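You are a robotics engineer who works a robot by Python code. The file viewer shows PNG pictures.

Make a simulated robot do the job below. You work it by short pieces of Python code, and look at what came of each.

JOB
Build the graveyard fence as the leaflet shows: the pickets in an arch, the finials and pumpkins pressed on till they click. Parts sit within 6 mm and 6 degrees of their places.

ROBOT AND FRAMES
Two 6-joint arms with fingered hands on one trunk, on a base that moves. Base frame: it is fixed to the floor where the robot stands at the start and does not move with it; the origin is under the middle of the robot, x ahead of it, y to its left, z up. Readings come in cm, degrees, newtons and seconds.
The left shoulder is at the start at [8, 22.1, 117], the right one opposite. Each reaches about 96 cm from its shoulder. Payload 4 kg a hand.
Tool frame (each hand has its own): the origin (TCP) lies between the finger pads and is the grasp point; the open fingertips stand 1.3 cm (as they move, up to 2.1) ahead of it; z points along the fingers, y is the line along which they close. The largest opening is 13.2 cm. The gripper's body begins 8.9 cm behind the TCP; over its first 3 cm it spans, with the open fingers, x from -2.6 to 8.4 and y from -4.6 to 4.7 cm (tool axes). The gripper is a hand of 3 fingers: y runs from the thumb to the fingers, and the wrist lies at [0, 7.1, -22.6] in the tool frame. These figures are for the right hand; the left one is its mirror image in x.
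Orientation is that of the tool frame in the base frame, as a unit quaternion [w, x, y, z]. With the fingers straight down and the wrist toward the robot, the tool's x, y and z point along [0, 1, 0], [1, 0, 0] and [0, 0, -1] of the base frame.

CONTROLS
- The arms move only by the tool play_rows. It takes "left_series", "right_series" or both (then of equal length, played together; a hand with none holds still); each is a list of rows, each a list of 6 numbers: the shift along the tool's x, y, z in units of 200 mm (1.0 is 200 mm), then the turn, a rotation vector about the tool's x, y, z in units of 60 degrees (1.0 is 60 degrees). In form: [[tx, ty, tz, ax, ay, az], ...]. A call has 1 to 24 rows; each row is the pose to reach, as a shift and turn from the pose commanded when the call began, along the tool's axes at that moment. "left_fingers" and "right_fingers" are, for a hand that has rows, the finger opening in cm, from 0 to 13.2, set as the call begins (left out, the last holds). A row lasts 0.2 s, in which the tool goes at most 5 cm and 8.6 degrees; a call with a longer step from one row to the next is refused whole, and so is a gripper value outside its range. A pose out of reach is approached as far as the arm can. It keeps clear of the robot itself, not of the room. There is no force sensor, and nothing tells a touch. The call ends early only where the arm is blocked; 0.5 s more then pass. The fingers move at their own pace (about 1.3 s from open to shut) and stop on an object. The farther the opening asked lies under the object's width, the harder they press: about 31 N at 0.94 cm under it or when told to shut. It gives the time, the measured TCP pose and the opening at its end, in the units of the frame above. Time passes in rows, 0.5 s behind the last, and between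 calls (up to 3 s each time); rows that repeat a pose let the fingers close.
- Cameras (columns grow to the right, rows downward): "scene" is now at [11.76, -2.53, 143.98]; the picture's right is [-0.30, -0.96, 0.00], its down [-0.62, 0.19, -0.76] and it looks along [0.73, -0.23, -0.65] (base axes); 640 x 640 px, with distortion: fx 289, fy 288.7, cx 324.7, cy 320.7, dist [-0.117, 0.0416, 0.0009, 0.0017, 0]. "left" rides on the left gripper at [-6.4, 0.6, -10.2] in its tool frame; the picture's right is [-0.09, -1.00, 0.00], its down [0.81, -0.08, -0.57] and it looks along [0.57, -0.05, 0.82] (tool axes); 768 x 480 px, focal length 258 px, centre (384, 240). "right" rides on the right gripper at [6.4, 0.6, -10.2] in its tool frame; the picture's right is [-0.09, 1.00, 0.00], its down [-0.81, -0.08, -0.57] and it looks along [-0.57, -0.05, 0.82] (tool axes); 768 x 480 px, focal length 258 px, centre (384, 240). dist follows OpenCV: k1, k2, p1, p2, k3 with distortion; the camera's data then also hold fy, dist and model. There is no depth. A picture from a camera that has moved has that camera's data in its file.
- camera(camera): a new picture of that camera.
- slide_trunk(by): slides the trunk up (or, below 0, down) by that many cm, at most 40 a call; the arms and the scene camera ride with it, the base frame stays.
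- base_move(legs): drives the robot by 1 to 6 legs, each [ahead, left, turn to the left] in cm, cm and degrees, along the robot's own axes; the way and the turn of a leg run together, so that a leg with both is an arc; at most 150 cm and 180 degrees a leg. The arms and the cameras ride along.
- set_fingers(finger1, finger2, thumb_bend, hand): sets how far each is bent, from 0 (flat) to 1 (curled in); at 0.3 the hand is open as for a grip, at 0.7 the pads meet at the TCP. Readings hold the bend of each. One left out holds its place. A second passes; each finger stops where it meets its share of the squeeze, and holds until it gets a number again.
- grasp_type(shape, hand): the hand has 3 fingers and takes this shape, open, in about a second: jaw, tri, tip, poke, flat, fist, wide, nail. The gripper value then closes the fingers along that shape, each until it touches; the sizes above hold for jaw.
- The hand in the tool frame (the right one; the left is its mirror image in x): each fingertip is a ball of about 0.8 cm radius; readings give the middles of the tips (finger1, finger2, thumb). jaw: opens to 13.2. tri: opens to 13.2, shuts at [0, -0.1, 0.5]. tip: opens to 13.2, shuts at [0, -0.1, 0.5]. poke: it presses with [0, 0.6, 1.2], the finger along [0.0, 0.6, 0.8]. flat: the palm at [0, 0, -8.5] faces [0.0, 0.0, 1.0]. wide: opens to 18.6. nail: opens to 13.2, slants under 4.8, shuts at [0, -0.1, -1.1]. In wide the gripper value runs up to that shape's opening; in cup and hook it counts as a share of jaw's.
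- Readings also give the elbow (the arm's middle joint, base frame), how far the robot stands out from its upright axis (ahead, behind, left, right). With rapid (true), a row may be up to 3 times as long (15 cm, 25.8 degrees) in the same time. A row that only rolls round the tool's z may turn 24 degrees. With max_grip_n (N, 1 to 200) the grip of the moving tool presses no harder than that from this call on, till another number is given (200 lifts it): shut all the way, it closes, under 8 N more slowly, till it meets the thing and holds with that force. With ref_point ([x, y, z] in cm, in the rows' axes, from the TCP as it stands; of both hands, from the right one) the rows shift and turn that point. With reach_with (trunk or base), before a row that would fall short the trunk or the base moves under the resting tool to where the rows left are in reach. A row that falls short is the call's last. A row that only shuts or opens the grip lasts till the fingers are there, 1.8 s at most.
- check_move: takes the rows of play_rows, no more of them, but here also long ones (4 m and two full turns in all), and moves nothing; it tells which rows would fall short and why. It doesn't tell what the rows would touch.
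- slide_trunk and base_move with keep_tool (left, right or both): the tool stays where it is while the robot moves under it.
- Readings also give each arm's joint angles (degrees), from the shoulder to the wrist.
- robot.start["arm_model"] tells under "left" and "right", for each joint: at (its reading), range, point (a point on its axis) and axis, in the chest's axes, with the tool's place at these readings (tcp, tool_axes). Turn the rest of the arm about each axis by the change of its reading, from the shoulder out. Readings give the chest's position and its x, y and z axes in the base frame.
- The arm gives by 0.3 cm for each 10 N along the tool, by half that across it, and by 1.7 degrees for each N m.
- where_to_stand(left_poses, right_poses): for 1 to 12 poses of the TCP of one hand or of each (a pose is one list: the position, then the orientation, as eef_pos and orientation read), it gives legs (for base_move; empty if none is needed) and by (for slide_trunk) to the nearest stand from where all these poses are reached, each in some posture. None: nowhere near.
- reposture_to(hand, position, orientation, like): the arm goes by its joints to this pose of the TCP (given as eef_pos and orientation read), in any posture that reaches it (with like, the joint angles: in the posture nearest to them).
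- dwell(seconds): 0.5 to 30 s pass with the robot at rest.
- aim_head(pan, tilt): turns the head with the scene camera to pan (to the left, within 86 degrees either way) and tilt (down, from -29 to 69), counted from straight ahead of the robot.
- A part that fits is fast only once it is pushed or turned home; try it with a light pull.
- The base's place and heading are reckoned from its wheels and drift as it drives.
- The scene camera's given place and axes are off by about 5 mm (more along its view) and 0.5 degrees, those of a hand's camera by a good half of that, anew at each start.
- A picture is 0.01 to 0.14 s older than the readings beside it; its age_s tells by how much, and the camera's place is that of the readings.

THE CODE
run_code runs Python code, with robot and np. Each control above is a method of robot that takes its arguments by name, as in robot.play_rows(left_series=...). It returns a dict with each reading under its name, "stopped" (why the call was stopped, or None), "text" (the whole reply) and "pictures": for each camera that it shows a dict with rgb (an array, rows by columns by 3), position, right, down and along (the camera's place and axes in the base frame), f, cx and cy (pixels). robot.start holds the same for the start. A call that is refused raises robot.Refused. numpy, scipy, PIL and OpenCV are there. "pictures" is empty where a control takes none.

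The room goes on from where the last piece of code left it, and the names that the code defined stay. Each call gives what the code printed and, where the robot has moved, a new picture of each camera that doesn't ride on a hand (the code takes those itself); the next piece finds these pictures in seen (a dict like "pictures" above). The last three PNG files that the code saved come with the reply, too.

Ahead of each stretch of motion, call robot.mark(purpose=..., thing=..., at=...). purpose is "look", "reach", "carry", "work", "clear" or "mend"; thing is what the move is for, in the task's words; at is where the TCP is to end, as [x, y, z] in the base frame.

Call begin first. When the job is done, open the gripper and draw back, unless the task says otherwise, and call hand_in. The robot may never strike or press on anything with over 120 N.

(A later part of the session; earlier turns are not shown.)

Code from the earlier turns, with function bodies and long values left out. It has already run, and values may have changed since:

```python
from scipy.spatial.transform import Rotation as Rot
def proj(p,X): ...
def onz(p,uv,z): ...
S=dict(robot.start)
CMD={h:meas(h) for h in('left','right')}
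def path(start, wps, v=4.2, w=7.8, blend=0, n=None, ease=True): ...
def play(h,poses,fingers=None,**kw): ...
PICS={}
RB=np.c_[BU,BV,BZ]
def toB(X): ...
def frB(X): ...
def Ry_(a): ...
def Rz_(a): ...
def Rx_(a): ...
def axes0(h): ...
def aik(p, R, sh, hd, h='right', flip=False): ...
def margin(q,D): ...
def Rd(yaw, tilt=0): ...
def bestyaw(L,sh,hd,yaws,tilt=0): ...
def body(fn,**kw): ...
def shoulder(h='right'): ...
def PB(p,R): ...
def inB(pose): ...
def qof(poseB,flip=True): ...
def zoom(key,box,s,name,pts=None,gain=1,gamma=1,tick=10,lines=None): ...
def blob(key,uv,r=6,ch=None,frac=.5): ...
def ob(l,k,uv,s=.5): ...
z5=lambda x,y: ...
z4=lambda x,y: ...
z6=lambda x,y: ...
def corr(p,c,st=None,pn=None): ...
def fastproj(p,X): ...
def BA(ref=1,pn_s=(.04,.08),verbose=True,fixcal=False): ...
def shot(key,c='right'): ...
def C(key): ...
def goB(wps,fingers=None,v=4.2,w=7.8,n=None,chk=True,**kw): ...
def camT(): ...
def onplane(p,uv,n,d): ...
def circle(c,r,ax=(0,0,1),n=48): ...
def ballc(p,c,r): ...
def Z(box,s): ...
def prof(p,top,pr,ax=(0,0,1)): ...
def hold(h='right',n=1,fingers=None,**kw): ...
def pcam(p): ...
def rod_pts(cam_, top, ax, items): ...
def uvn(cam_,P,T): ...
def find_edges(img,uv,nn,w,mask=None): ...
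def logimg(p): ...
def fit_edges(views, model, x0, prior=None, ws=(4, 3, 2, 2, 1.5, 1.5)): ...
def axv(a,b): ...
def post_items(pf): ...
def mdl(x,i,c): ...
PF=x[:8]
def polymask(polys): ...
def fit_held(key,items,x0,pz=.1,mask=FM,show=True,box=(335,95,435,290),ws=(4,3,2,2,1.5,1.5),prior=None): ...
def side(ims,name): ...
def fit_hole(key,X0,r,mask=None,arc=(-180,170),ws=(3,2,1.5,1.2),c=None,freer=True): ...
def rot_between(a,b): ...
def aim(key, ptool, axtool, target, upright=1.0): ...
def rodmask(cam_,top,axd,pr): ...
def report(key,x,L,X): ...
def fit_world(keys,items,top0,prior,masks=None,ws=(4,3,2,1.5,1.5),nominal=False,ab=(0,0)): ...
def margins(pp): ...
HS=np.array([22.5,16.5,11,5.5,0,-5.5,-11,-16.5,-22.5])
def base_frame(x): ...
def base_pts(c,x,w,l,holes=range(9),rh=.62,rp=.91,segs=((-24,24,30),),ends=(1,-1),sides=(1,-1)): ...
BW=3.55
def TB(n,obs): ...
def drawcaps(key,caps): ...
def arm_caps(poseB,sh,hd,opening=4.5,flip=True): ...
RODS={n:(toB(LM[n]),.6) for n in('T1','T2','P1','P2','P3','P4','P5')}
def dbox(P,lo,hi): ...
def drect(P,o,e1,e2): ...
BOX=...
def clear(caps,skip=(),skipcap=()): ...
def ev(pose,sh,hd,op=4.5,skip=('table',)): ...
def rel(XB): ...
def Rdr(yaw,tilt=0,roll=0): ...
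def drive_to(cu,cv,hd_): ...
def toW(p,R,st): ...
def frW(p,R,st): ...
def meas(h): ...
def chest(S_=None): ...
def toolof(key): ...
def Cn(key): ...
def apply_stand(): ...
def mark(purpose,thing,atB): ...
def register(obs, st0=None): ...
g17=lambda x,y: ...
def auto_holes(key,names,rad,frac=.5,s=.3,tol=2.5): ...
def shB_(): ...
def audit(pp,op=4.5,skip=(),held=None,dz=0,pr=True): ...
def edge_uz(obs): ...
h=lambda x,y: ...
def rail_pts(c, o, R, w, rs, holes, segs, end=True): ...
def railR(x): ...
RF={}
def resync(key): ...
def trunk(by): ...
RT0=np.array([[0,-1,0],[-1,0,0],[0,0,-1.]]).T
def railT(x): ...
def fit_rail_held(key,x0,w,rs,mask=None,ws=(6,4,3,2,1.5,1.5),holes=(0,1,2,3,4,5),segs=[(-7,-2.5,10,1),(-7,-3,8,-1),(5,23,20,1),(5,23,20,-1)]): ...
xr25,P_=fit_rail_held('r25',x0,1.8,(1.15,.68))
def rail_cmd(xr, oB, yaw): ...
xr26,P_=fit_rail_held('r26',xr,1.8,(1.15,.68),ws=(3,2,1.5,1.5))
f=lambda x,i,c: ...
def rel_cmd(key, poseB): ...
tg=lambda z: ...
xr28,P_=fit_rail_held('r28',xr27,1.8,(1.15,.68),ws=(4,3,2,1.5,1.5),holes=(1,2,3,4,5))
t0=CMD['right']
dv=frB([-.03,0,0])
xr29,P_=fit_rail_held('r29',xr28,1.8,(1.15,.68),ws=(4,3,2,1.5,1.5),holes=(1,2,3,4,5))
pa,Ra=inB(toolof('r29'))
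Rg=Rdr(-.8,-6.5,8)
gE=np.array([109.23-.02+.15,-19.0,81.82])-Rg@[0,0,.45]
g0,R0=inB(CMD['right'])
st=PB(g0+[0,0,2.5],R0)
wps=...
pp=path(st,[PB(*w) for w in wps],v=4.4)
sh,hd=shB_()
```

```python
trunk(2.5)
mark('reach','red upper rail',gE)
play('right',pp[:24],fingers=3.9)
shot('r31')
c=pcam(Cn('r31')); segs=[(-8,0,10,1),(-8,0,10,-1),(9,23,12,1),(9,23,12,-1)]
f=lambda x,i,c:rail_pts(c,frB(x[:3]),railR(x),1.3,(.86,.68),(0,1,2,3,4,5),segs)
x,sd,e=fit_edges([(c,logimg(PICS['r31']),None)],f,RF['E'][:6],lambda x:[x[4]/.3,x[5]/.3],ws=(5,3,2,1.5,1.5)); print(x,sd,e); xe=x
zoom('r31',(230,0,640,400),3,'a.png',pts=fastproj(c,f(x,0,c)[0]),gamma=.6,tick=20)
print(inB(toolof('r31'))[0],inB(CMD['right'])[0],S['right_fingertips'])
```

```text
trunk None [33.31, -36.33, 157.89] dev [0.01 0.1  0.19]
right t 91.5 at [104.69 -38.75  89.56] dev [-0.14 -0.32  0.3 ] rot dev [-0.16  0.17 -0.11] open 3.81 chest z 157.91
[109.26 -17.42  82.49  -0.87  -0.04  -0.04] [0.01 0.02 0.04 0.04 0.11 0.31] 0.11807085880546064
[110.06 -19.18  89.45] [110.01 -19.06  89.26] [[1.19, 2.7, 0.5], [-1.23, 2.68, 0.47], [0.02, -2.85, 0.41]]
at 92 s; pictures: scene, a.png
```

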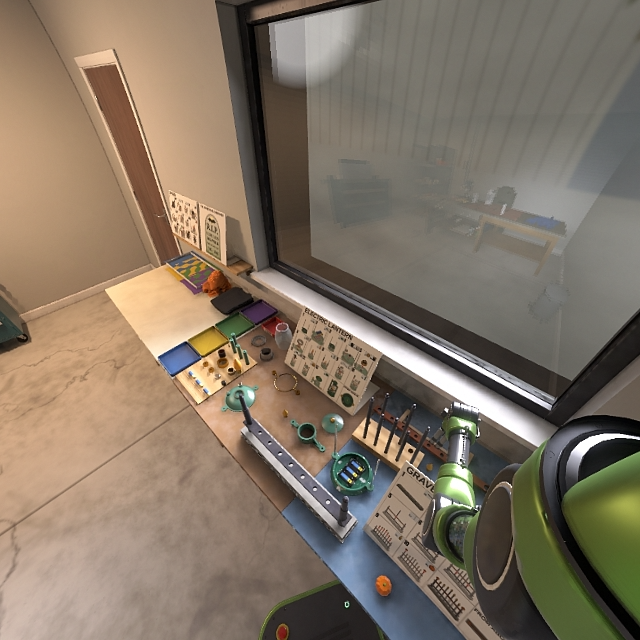

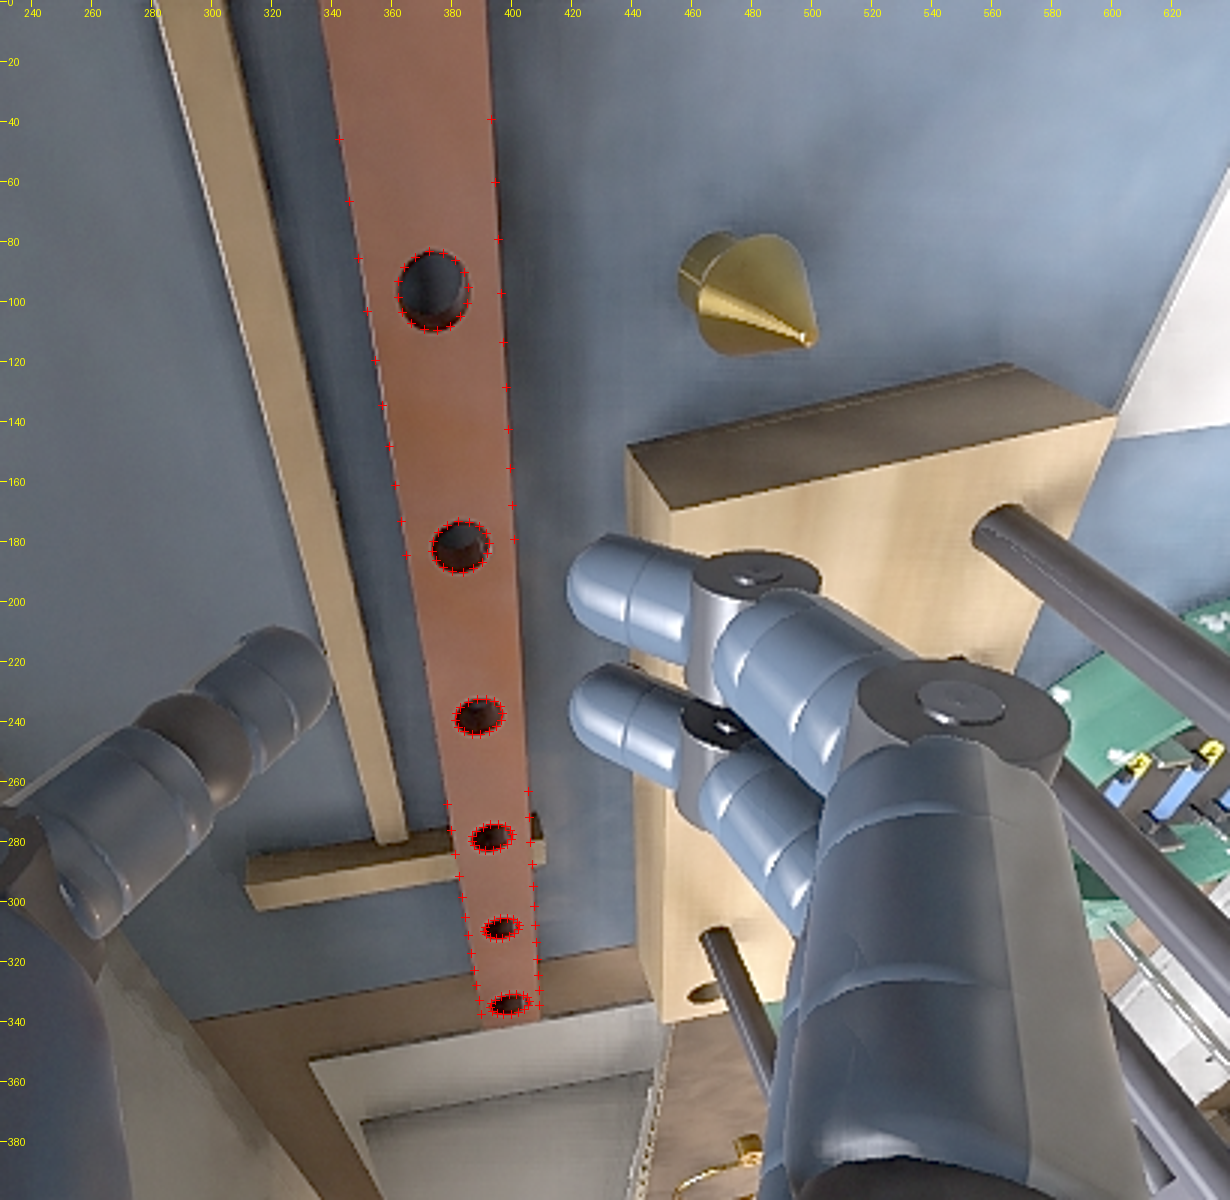

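```python
print('rack corner',toB(onz(Cn('r31'),Z((230,0),3)(672,510),83.6)))
gE=np.array([xe[0]-.02+.12,-18.9,xe[2]-.6])-Rg@[0,0,.45]
t=rel_cmd('r31',(gE,Rg))
pp=path(CMD['right'],[(t[0]+frB([.15,0,2.2]),t[1]),t],v=2.4)
play('right',pp)
shot('r32')
pa,Ra=inB(toolof('r32'))
x0=np.r_[Ra.T@(xe[:3]-pa),Rot.from_matrix(RT0.T@Ra.T@RB.T@railR(xe)).as_euler('ZXY',degrees=True)]; print('predicted',x0)
RSEG=[(-8,-3.5,10,1),(-8,-4,8,-1),(4,23,20,1),(4,23,20,-1)]
x32,P_=fit_rail_held('r32',x0,1.3,(.86,.68),segs=RSEG)
print('tips rel. rail',[(railT(x32).T@(np.array(t_)-x32[:3])).round(2) for t_ in S['right_fingertips']])
zoom('r32',(230,0,600,440),2.5,'a.png',pts=P_,gamma=.6,tick=20)
```

```text
rack corner [104.55 -18.14  83.6 ]
right t 93.2 at [104.16 -38.26  82.3 ] dev [-0.06 -0.16  0.15] rot dev [-0.25 -0.1  -0.18] open 3.82 chest z 157.91
predicted [-1.33  0.08  0.01  0.   -8.1  -6.3 ]
r32 rail in tool [-1.43  0.25  0.05 -0.01 -8.06 -7.54] sd [0.02 0.   0.02 0.03 0.06 0.93] med 0.15
tips rel. rail [array([-2.53, -2.53, -0.48]), array([-2.46, -0.14, -0.12]), array([ 2.94, -1.32, -0.89])]
at 93 s; pictures: scene, a.png
```

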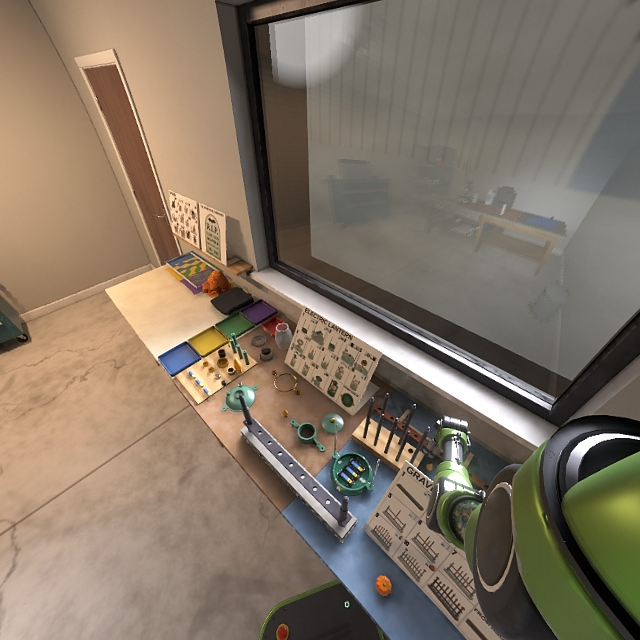

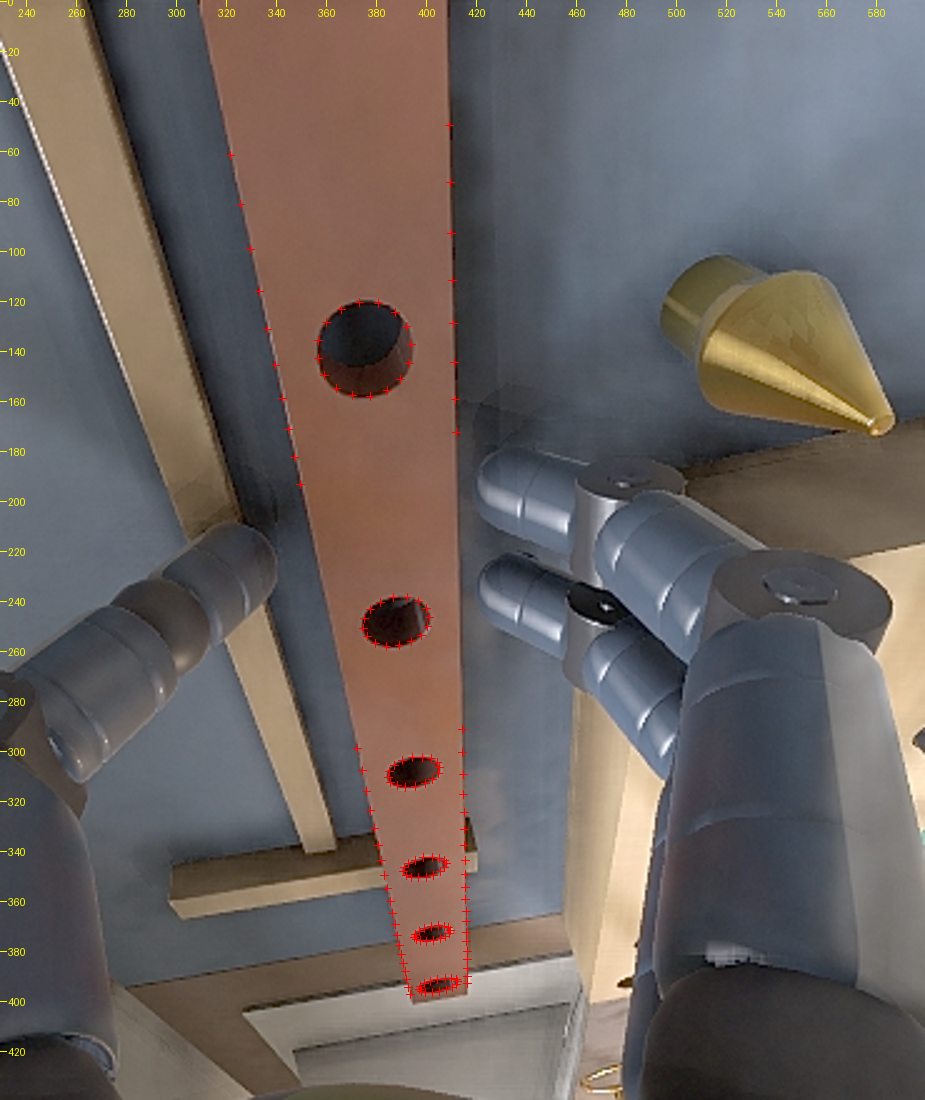

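```python
play('right',[(CMD['right'][0]+frB([-.05,0,-.13]),CMD['right'][1])],fingers=0)
hold(n=1); print(S['right_fingertips'],S['right_opening'])
shot('r33')
x33,P_=fit_rail_held('r33',x32+[0,-.2,-.1,0,0,2],1.3,(.86,.68),segs=RSEG)
zoom('r33',(230,0,600,440),2.5,'a.png',pts=P_,gamma=.6,tick=20)
```

```text
right t 94.0 at [104.1  -38.13  82.07] dev [-0.08 -0.04  0.05] rot dev [-0.25 -0.1  -0.18] open 2.16 chest z 157.91
right t 94.8 at [104.07 -38.12  82.07] dev [-0.11 -0.03  0.05] rot dev [-0.25 -0.1  -0.18] open 2.27 chest z 157.91
[[1.18, 1.81, 0.55], [-1.24, 1.88, 0.54], [0.06, -1.84, 0.32]] 2.27
r33 rail in tool [-1.45  0.15 -0.35 -0.11 -8.4  -9.42] sd [0.02 0.01 0.02 0.03 0.06 0.93] med 0.18
at 95 s; pictures: scene, a.png
```

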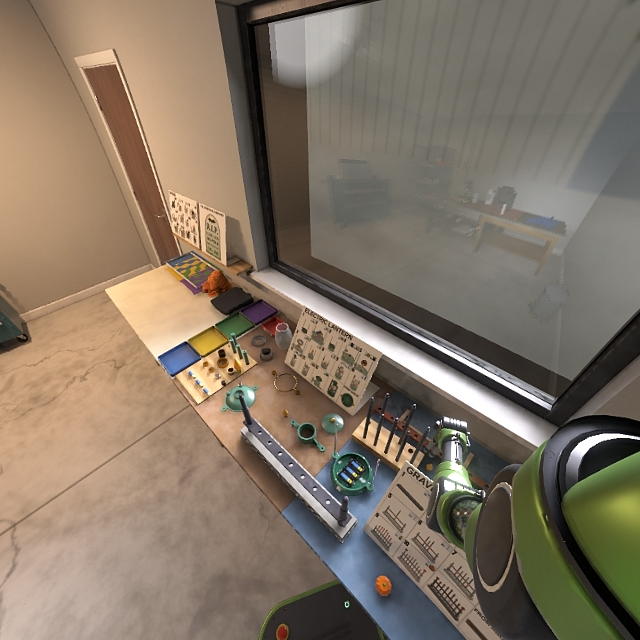

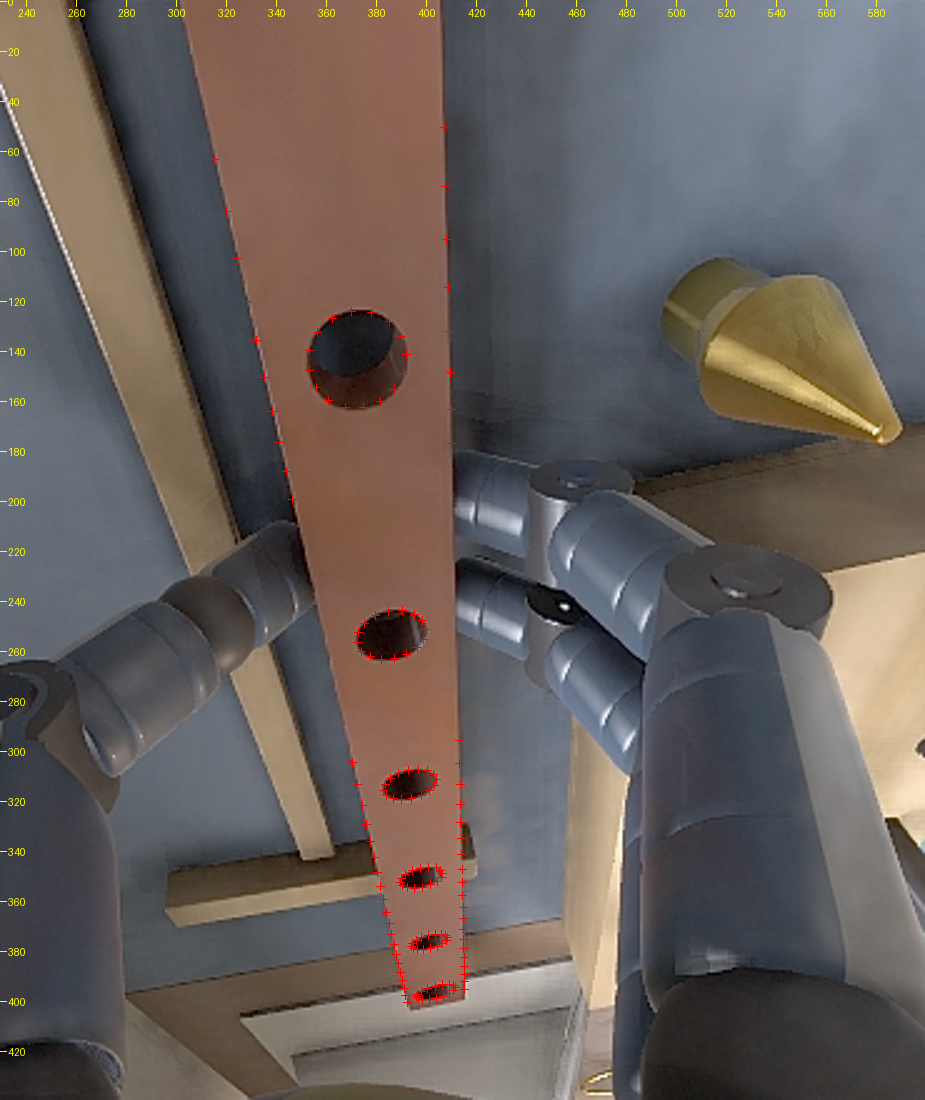

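```python
def fit_rail_held2(key,x0,w,rs,holes=(0,1,2,3,4,5),segs=RSEG,ws=(3,2,1.5,1.5),th=1.2,end=24.4,mask=None):
    ct=pcam(camT())
    def f(x,i,c):
        R=railT(x); P,T=rail_pts(c,x[:3],R,w,rs,holes,segs); t=np.radians(np.linspace(20,160,24)); eu,evv=R[:,0],R[:,1]
        Pb=x[:3]+HS[5]*evv-x[6]*R[:,2]+rs[1]*(np.outer(np.cos(t),eu)+np.outer(np.sin(t),evv)); Tb=np.outer(-np.sin(t),eu)+np.outer(np.cos(t),evv)
        return np.vstack([P,Pb]),np.vstack([T,Tb])
    x,sd,e=fit_edges([(ct,logimg(PICS[key]),mask)],f,np.r_[x0[:6],th],lambda x:[(x[5]-x0[5])/5,(x[6]-th)/.1],ws=ws); print(key,'rail in tool',x,'sd',sd,'med %.2f'%e)
    return x[:6],fastproj(ct,f(x,0,ct)[0])
for k,x_ in(('r32',x32),('r33',x33)):
    xx,P_=fit_rail_held2(k,x_,1.3,(.86,.68))
print('tips rel. rail',[(railT(xx).T@(np.array(t_)-xx[:3])).round(2) for t_ in S['right_fingertips']]); x33=xx
for k,x_ in(('r25',xr25),('r26',xr26),('r29',xr29)): fit_rail_held2(k,x_,1.8,(1.15,.68),holes=(1,2,3,4,5))
zoom('r33',(330,100,430,270),6,'a.png',pts=P_,gamma=.6)
```

```text
r32 rail in tool [-1.43  0.25  0.06 -0.01 -8.04 -6.36  1.11] sd [0.02 0.01 0.02 0.03 0.06 0.53 0.04] med 0.16
r33 rail in tool [-1.45  0.15 -0.34 -0.11 -8.38 -8.22  1.1 ] sd [0.02 0.01 0.02 0.03 0.07 0.53 0.04] med 0.19
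tips rel. rail [array([-1.82, -2.47, -1.02]), array([-1.84, -0.08, -0.65]), array([ 1.85, -1.39, -1.15])]
r25 rail in tool [-0.11  0.01 -0.04 -0.21 -6.81 -2.36  1.1 ] sd [0.01 0.01 0.02 0.03 0.07 0.47 0.04] med 0.16
r26 rail in tool [-0.14 -0.07 -0.03 -0.07 -6.75 -1.39  1.11] sd [0.01 0.01 0.02 0.04 0.08 0.7  0.05] med 0.17
r29 rail in tool [-0.15 -0.12 -0.05 -0.22 -6.59 -1.59  1.1 ] sd [0.01 0.01 0.03 0.03 0.09 0.52 0.05] med 0.25
at 95 s; pictures: a.png
```

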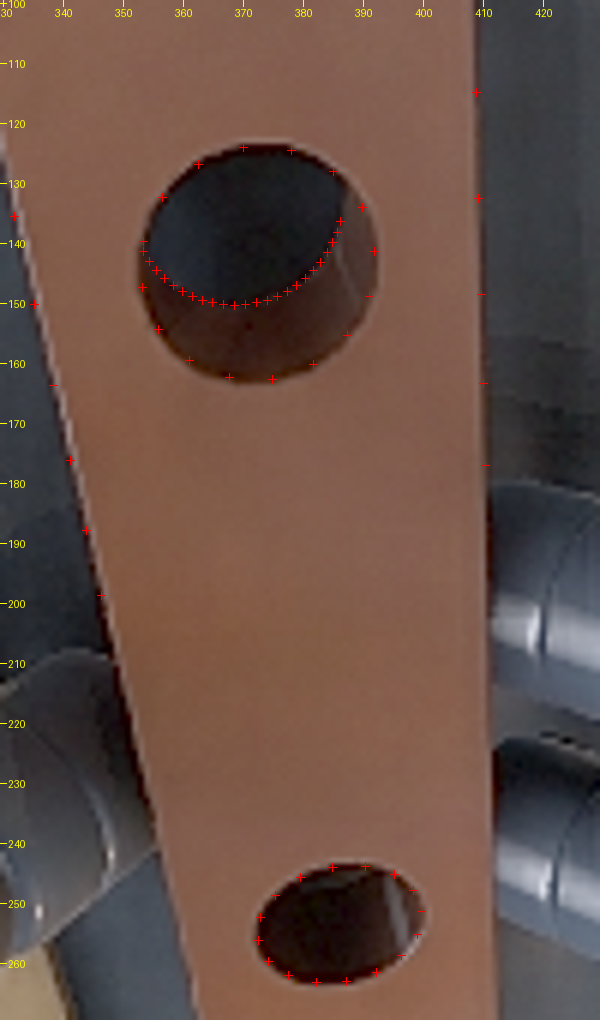

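```python
mark('carry','red upper rail',[68.4,11,98.8])
g0,R0=inB(CMD['right'])
play('right',[PB(g0+d,R0) for d in([0,0,.7],[.1,0,2],[.4,0,3.8],[.7,0,5.2])])
shot('r34'); print(S['right_fingertips'])
x34,P_=fit_rail_held2('r34',x33,1.3,(.86,.68),ws=(5,4,3,2,1.5,1.5))
print('tips rel. rail',[(railT(x34).T@(np.array(t_)-x34[:3])).round(2) for t_ in S['right_fingertips']])
zoom('r34',(230,0,600,440),2.5,'a.png',pts=P_,gamma=.6,tick=20)
```

```text
right t 96.1 at [104.78 -38.06  87.3 ] dev [-0.09  0.15  0.08] rot dev [-0.25 -0.1  -0.18] open 2.27 chest z 157.91
[[1.18, 1.81, 0.55], [-1.24, 1.88, 0.54], [0.06, -1.84, 0.32]]
r34 rail in tool [-1.5   0.14 -0.27 -0.11 -8.83 -8.01  1.17] sd [0.02 0.01 0.03 0.03 0.07 0.45 0.03] med 0.15
tips rel. rail [array([-1.82, -2.53, -0.98]), array([-1.84, -0.14, -0.59]), array([ 1.85, -1.45, -1.09])]
at 96 s; pictures: scene, a.png
```

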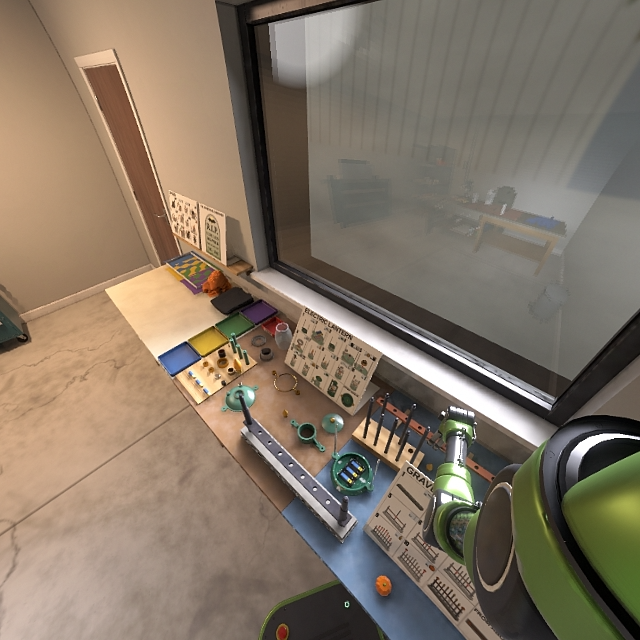

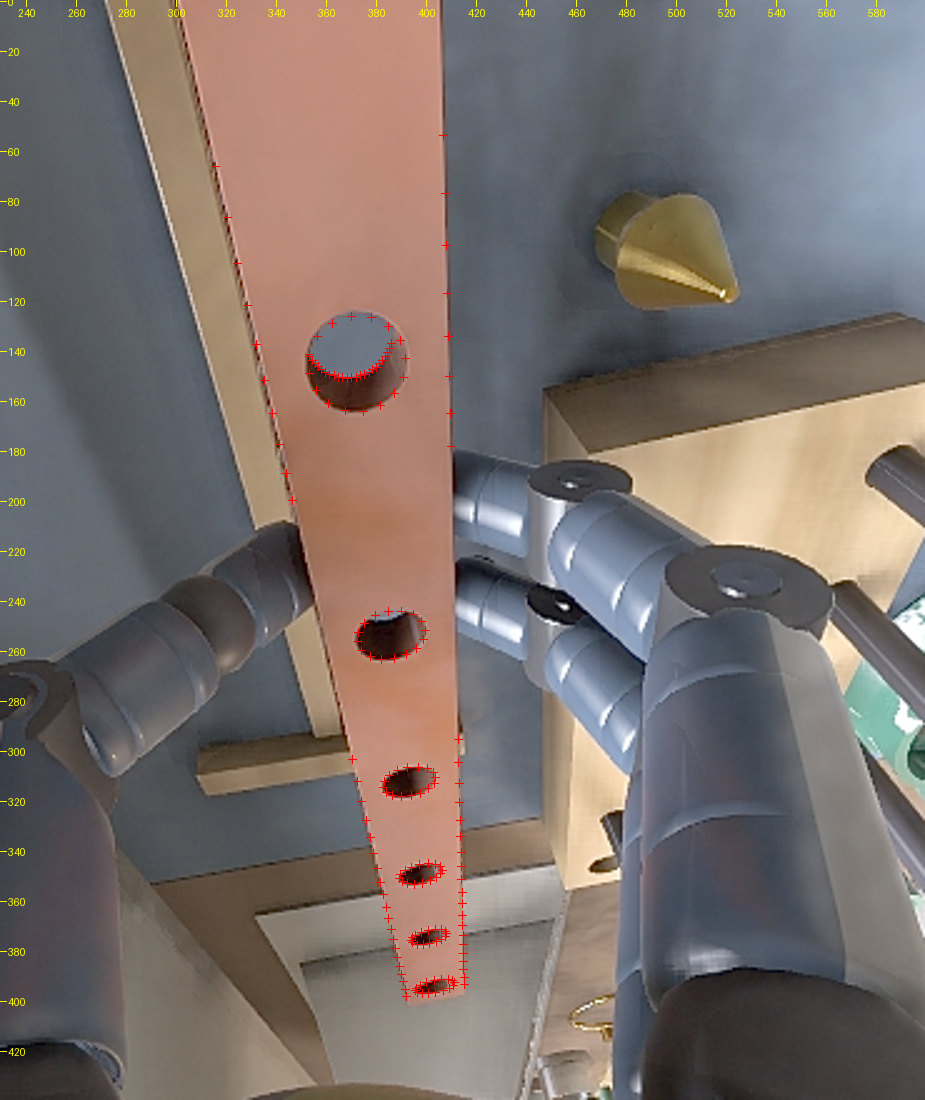

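```python
xr=x34.copy()
held=dict(rail=(xr[:3]+railT(xr)@[0,-23,-.6],xr[:3]+railT(xr)@[0,23,-.6],1.45))
g0,R0=inB(CMD['right'])
wps=[(np.array([110.8,-19,97.]),R0),(np.array([110.5,-19,108.]),R0),rail_cmd(xr,[107.5,-16,116],0),rail_cmd(xr,[96,-8,117.3],0),rail_cmd(xr,[79.5,4,112],0)]
pp=path(CMD['right'],[PB(*w) for w in wps],v=3.9)
m,w=audit(pp,2.3,skip=('table',),held=held,pr=False); assert m>3 and w[0]>2
play('right',pp)
shot('r35'); shot('s35','scene')
x35,P_=fit_rail_held2('r35',xr,1.3,(.86,.68))
c=pcam(Cn('r35'))
f=lambda x,i,c:rail_pts(c,frB(x[:3]),railR(x),1.8,(1.15,.68),(4,5,6,7),[(-17,2,20,1),(-17,2,20,-1)])
xd,sd,e=fit_edges([(c,logimg(PICS['r35']),None)],f,[68.55,12.4,88.93,0,0,0],lambda x:[(x[2]-88.93)/.1,x[4]/.1,x[5]/.3],ws=(3,2,1.5,1.2)); print('dark rail in r35',xd,sd,e)
zoom('r35',(330,0,640,420),2.8,'a.png',pts=np.vstack([P_,fastproj(c,f(xd,0,c)[0]),proj(Cn('r35'),frB([[68.48,34.96,106.25]]))]),gamma=.8,tick=20)
zoom('s35',(210,350,450,570),4.5,'b.png')
```

```text
rows 18 min margin 12.2 worst (3.8, 'T1', 'fore3')
right t 100.3 at [ 78.59 -11.54 111.56] dev [-0.15  0.17  0.07] rot dev [-0.14 -0.16 -0.32] open 2.27 chest z 157.96
r35 rail in tool [-1.47  0.07 -0.34 -0.01 -9.57 -6.98  1.11] sd [0.02 0.01 0.02 0.04 0.06 0.43 0.03] med 0.15
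dark rail in r35 [68.43 12.58 89.02 -0.04  0.   -4.79] [0.04 0.03 0.08 0.13 0.1  1.07] 0.1683769903621547
at 100 s; pictures: scene, a.png, b.png
```

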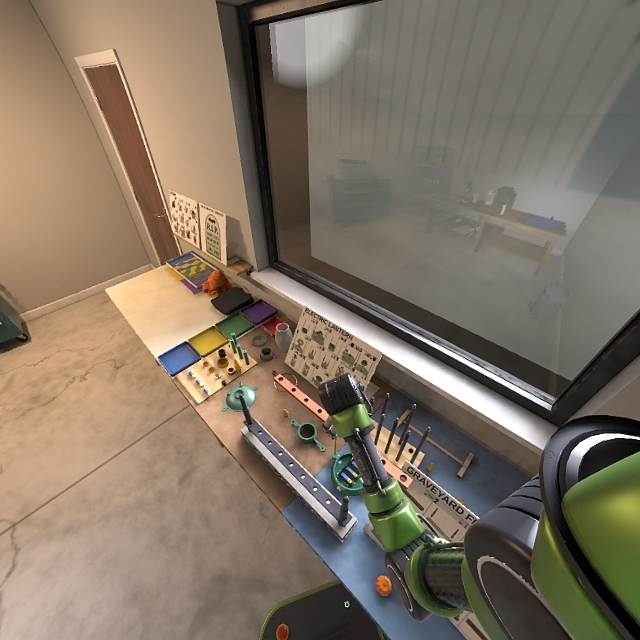

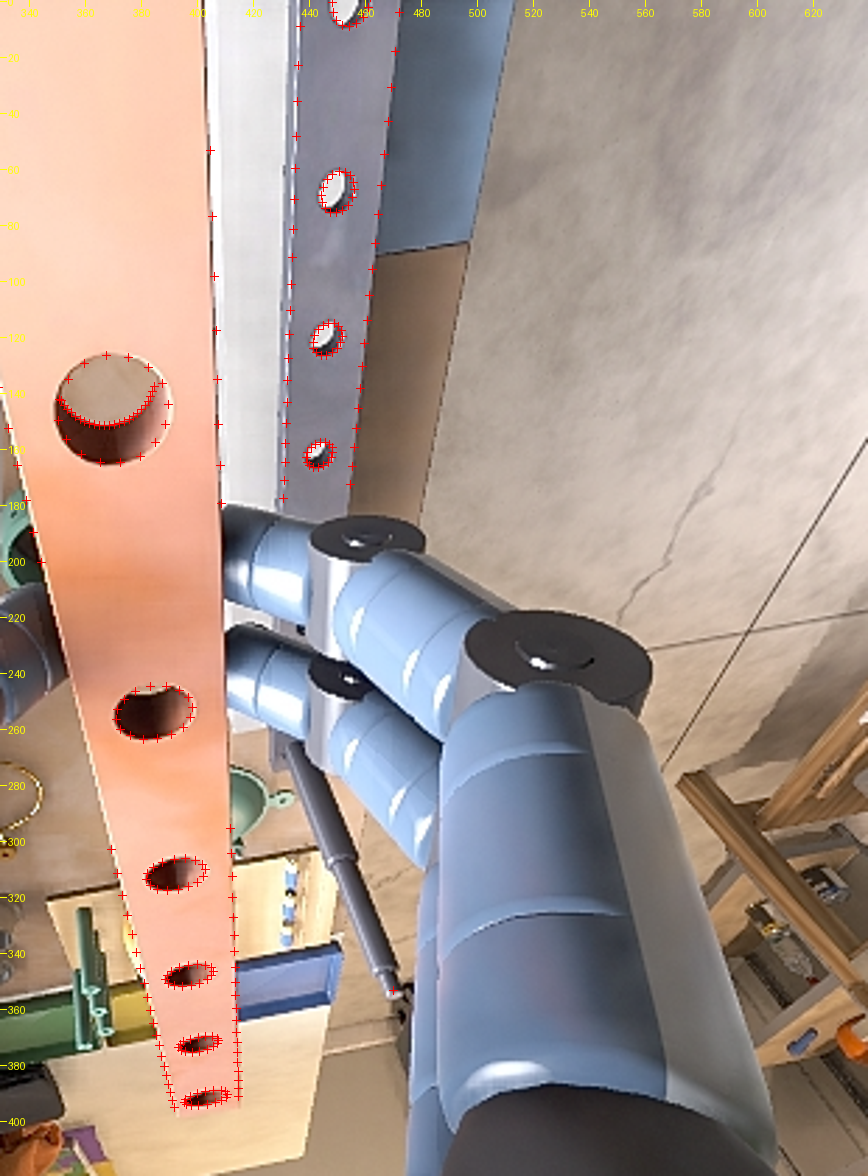

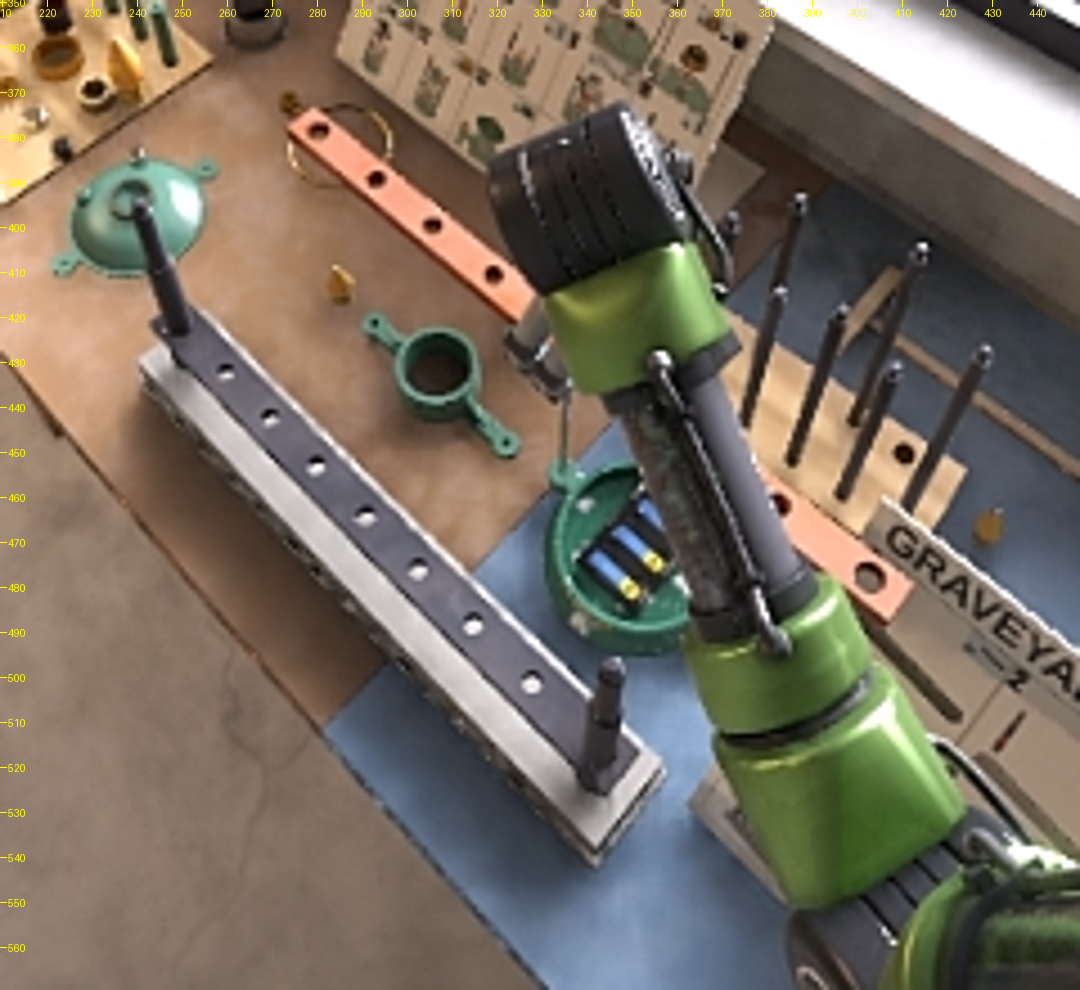

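```python
f=lambda x,i,c:rail_pts(c,frB(x[:3]),railR(np.r_[x[:4],0,0]),1.8,(1.15,.68),(4,5,6,7),[(-17,2,20,1),(-17,2,20,-1)])
xd,sd,e=fit_edges([(c,logimg(PICS['r35']),None)],f,xd[:4],lambda x:[(x[2]-88.93)/.1],ws=(1.5,1.2,1.2)); print('dark rail in r35',xd,sd,e)
xl,_=fit_world(['r35'],post_items(PF)[:7],[68.45,35.05,106.25],lambda x:[(x[2]-106.25)/.1,(x[1]-35.05)/.1,x[3]/.1,x[4]/.1],nominal=True,ws=(2,1.5))
pa,Ra=inB(toolof('r35')); o=pa+Ra@x35[:3]; eul=Rot.from_matrix(Ra@railT(x35)).as_euler('ZXY',degrees=True); print('red by hand cam',o,eul,'offset',xd[:2]-o[:2],xd[3]-eul[0])
cs=pcam(Cn('s35'))
f=lambda x,i,c:rail_pts(c,frB(x[:3]),railR(x),1.3,(.86,.68),(0,1,2,3,8),[(4,23,12,1),(4,23,12,-1),(-23,-17,6,1),(-23,-19,6,-1)])
xs,sd,e=fit_edges([(cs,logimg(PICS['s35']),None)],f,np.r_[o,eul],lambda x:[(x[2]-o[2])/.05,(x[4]-eul[1])/.1,x[5]/1],ws=(2,1.5,1.2,1.2)); print('red in s35',xs,sd,e)
f=lambda x,i,c:rail_pts(c,frB(x[:3]),railR(np.r_[x[:4],0,0]),1.8,(1.15,.68),range(1,8),[(-19,19,20,1)])
xds,sd,e=fit_edges([(cs,logimg(PICS['s35']),None)],f,xd,lambda x:[(x[2]-88.93)/.03],ws=(2,1.5,1.2,1.2)); print('dark in s35',xds,'offset',xds[:2]-xs[:2],xds[3]-xs[3])
off=.7*(xd[:2]-o[:2])+.3*(xds[:2]-xs[:2]); dy=.5*(xd[3]-eul[0])+.5*(xds[3]-xs[3])
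assert np.abs((xd[:2]-o[:2])-(xds[:2]-xs[:2])).max()<.3
xr=x35+[0,0,0,0,-.4,0]
tg=lambda z: rel_cmd('r35',rail_cmd(xr,[o[0]+off[0],o[1]+off[1]-.05,z],eul[0]+dy-.15))
pp=path(CMD['right'],[(tg(110.8)[0]+frB([2.2,-1.6,0]),tg(111.5)[1]),tg(109)],v=3.5)+[tg(z) for z in(108.2,107.5,106.8,106.3)]
m,w=audit(pp,2.3,skip=('table',),pr=False); assert m>2
play('right',pp)
shot('r36'); shot('s36','scene')
x36,P_=fit_rail_held2('r36',xr,1.3,(.86,.68),holes=(1,2,3,4,5))
pa,Ra=inB(toolof('r36')); print(pa+Ra@x36[:3],Rot.from_matrix(Ra@railT(x36)).as_euler('ZXY',degrees=True),'wanted',o[:2]+off,eul[0]+dy)
zoom('r36',(375,360,435,415),14,'a.png',pts=P_,gamma=.8)
zoom('s36',(210,350,410,570),4.5,'b.png')
```

```text
dark rail in r35 [68.47 12.59 88.99 -0.03] [0.04 0.03 0.08 0.14] 0.13504885977477452
['r35'] top [ 68.5   35.06 106.27] lean u,v [-0.01 -0.  ] sd [0.04 0.09 0.05 0.1  0.1 ] med 0.11
red by hand cam [ 79.44   4.22 112.13] [-0.07 -0.67  0.83] offset [-10.97   8.37] 0.0479006240152121
red in s35 [ 79.27   4.18 112.12  -0.01  -0.69   3.72] [0.04 0.04 0.05 0.1  0.1  2.81] 0.28521976633088836
dark in s35 [68.29 12.63 88.93 -0.18] offset [-10.98   8.46] -0.1662197278092891
rows 10 min margin 13.5 worst (5.6, 'lanL', 'thc')
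right t 103.6 at [ 69.54  -1.39 105.89] dev [0.1  0.14 0.26] rot dev [ 0.28 -0.03  0.02] open 2.24 chest z 157.98
r36 rail in tool [-1.5  -0.1  -0.27  0.26 -9.89 -3.01  1.12] sd [0.02 0.01 0.03 0.04 0.09 0.5  0.03] med 0.17
[ 68.7   12.47 106.14] [0.22 0.15 4.26] wanted [68.47 12.62] -0.13301977101597948
at 104 s; pictures: scene, a.png, b.png
```

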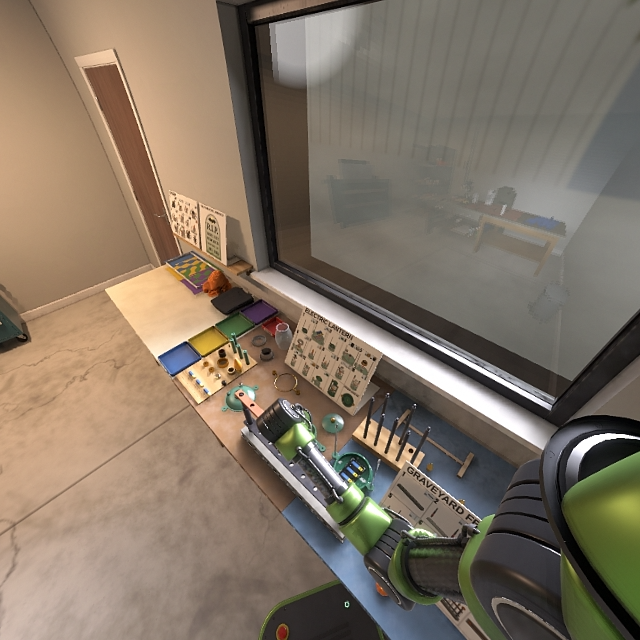

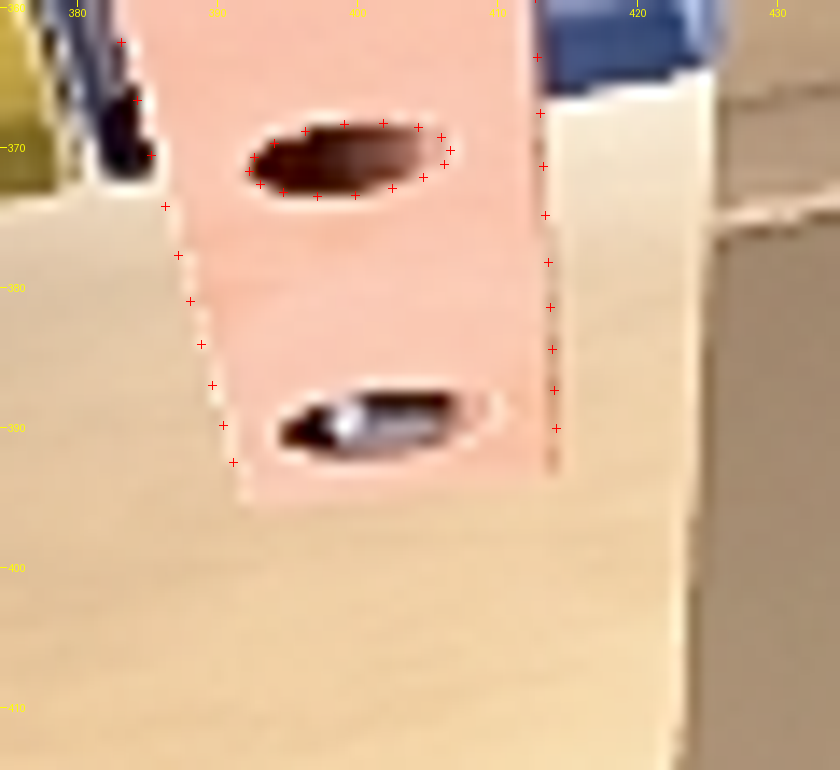

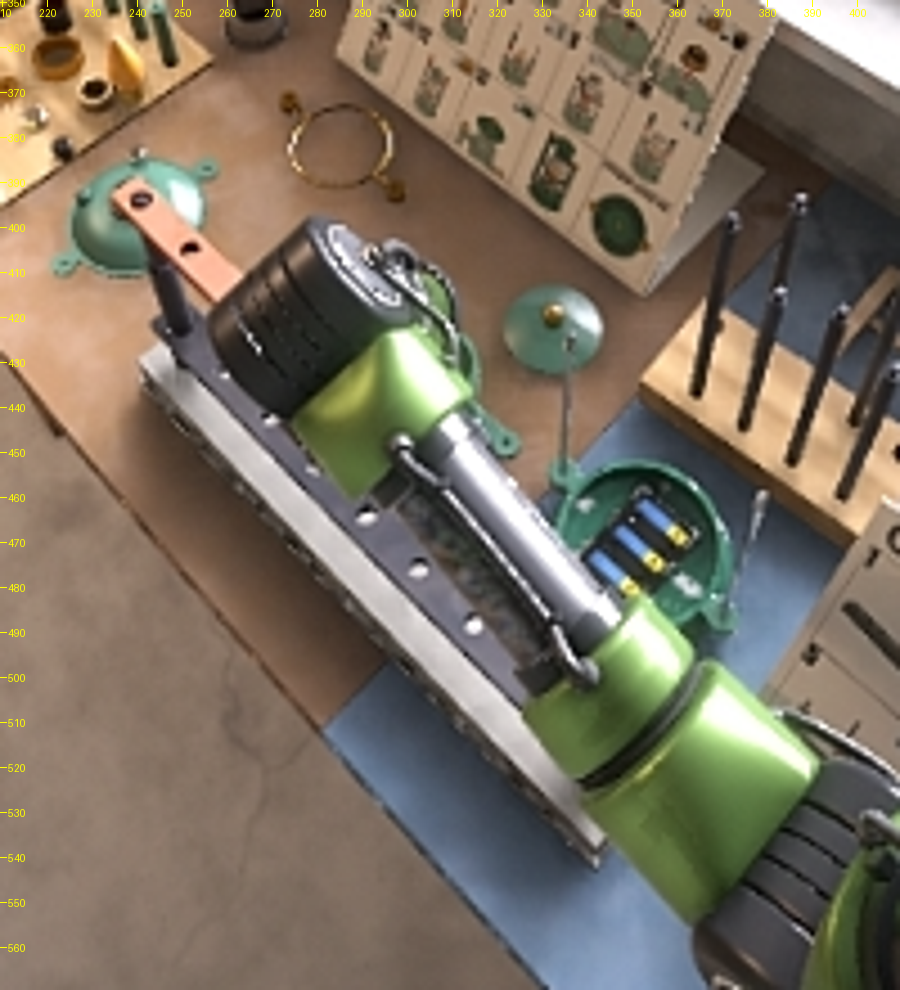

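```python
cs=pcam(Cn('s36')); o=pa+Ra@x36[:3]; eul=Rot.from_matrix(Ra@railT(x36)).as_euler('ZXY',degrees=True)
f=lambda x,i,c:rail_pts(c,frB(x[:3]),railR(x),1.3,(.86,.68),(0,1),[(12,23.5,14,1),(12,23.5,14,-1)])
xs,sd,e=fit_edges([(cs,logimg(PICS['s36']),None)],f,np.r_[o,eul],lambda x:[(x[2]-o[2])/.03,(x[3]-eul[0])/.05,(x[4]-eul[1])/.05,(x[5]-eul[2])/.5],ws=(2,1.5,1.2,1.2)); print('red in s36',xs,sd,e)
f2=lambda x,i,c:rail_pts(c,frB(x[:3]),railR(np.r_[x[:4],0,0]),1.8,(1.15,.68),(4,5,6),[(-12,19,20,-1)])
xds,sd,e=fit_edges([(cs,logimg(PICS['s36']),None)],f2,xds,lambda x:[(x[2]-88.93)/.03,(x[3]+.15)/.1],ws=(2,1.5,1.2,1.2)); print('dark in s36',xds,sd)
print('left hole',xs[:3]+RB.T@railR(xs)@[0,22.5,0],'left post',xds[:3]+[.06,22.5,0])
zoom('s36',(228,382,262,416),24,'a.png',pts=fastproj(cs,f(xs,0,cs)[0]))
c=pcam(Cn('r36')); zoom('r36',(280,0,480,300),3.6,'b.png',tick=20,lines=[fastproj(c,frB([[68.5+s*BW,v,83.73] for v in np.linspace(0,38,20)])) for s in(1,-1)]+[fastproj(c,frB([[68.5+s*1.8,v,88.93] for v in np.linspace(0,38,20)])) for s in(1,-1)])
```

```text
red in s36 [ 68.65  12.57 106.14   0.22   0.15   4.26] [0.04 0.07 0.03 0.05 0.05 0.5 ] 0.11091537812652454
dark in s36 [68.1  12.16 88.93 -0.13] [0.04 0.06 0.03 0.1 ]
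left hole [ 68.57  35.07 106.2 ] left post [68.16 34.66 88.93]
at 104 s; pictures: a.png, b.png
```

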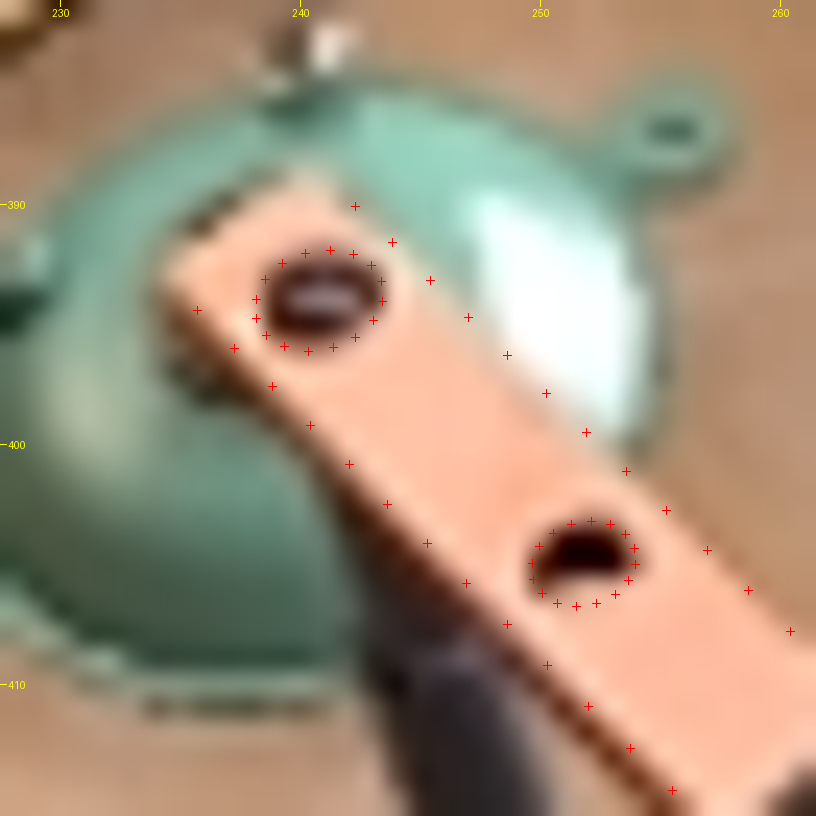

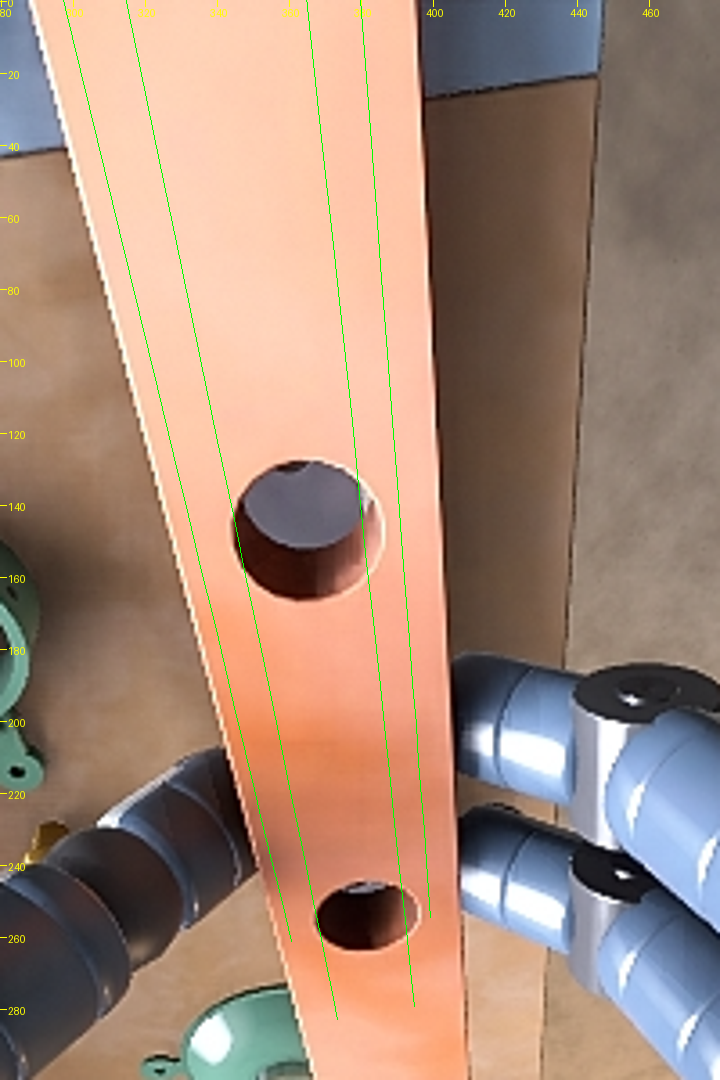

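```python
xr=x36+[0,0,0,0,-.05,.3]
tg=lambda z: rel_cmd('r36',rail_cmd(xr,[o[0]-.1,o[1],z],eul[0]-.27))
play('right',[tg(106.2),tg(106.1)]+[tg(z) for z in(105.7,105.3,104.8,104.2,103.3)])
shot('r37')
x37,P_=fit_rail_held2('r37',xr,1.3,(.86,.68),holes=(1,2,3,4,5),ws=(6,4,3,2,1.5,1.5))
pa,Ra=inB(toolof('r37')); print(pa+Ra@x37[:3],Rot.from_matrix(Ra@railT(x37)).as_euler('ZXY',degrees=True),S['right_fingertips'])
zoom('r37',(300,100,480,440),3.4,'a.png',pts=P_,gamma=.9,tick=20)
```

```text
right t 105.5 at [ 69.36  -1.61 102.89] dev [-0.02 -0.09  0.11] rot dev [-0.    0.27 -0.2 ] open 2.27 chest z 157.98
r37 rail in tool [-1.47 -0.08 -0.34  0.37 -9.75 -3.86  1.09] sd [0.02 0.01 0.02 0.04 0.08 0.53 0.03] med 0.16
[ 68.59  12.51 103.42] [-0.05 -0.07 -1.17] [[1.18, 1.69, 0.4], [-1.21, 1.7, 0.43], [-0.03, -1.91, 0.45]]
at 105 s; pictures: scene, a.png
```

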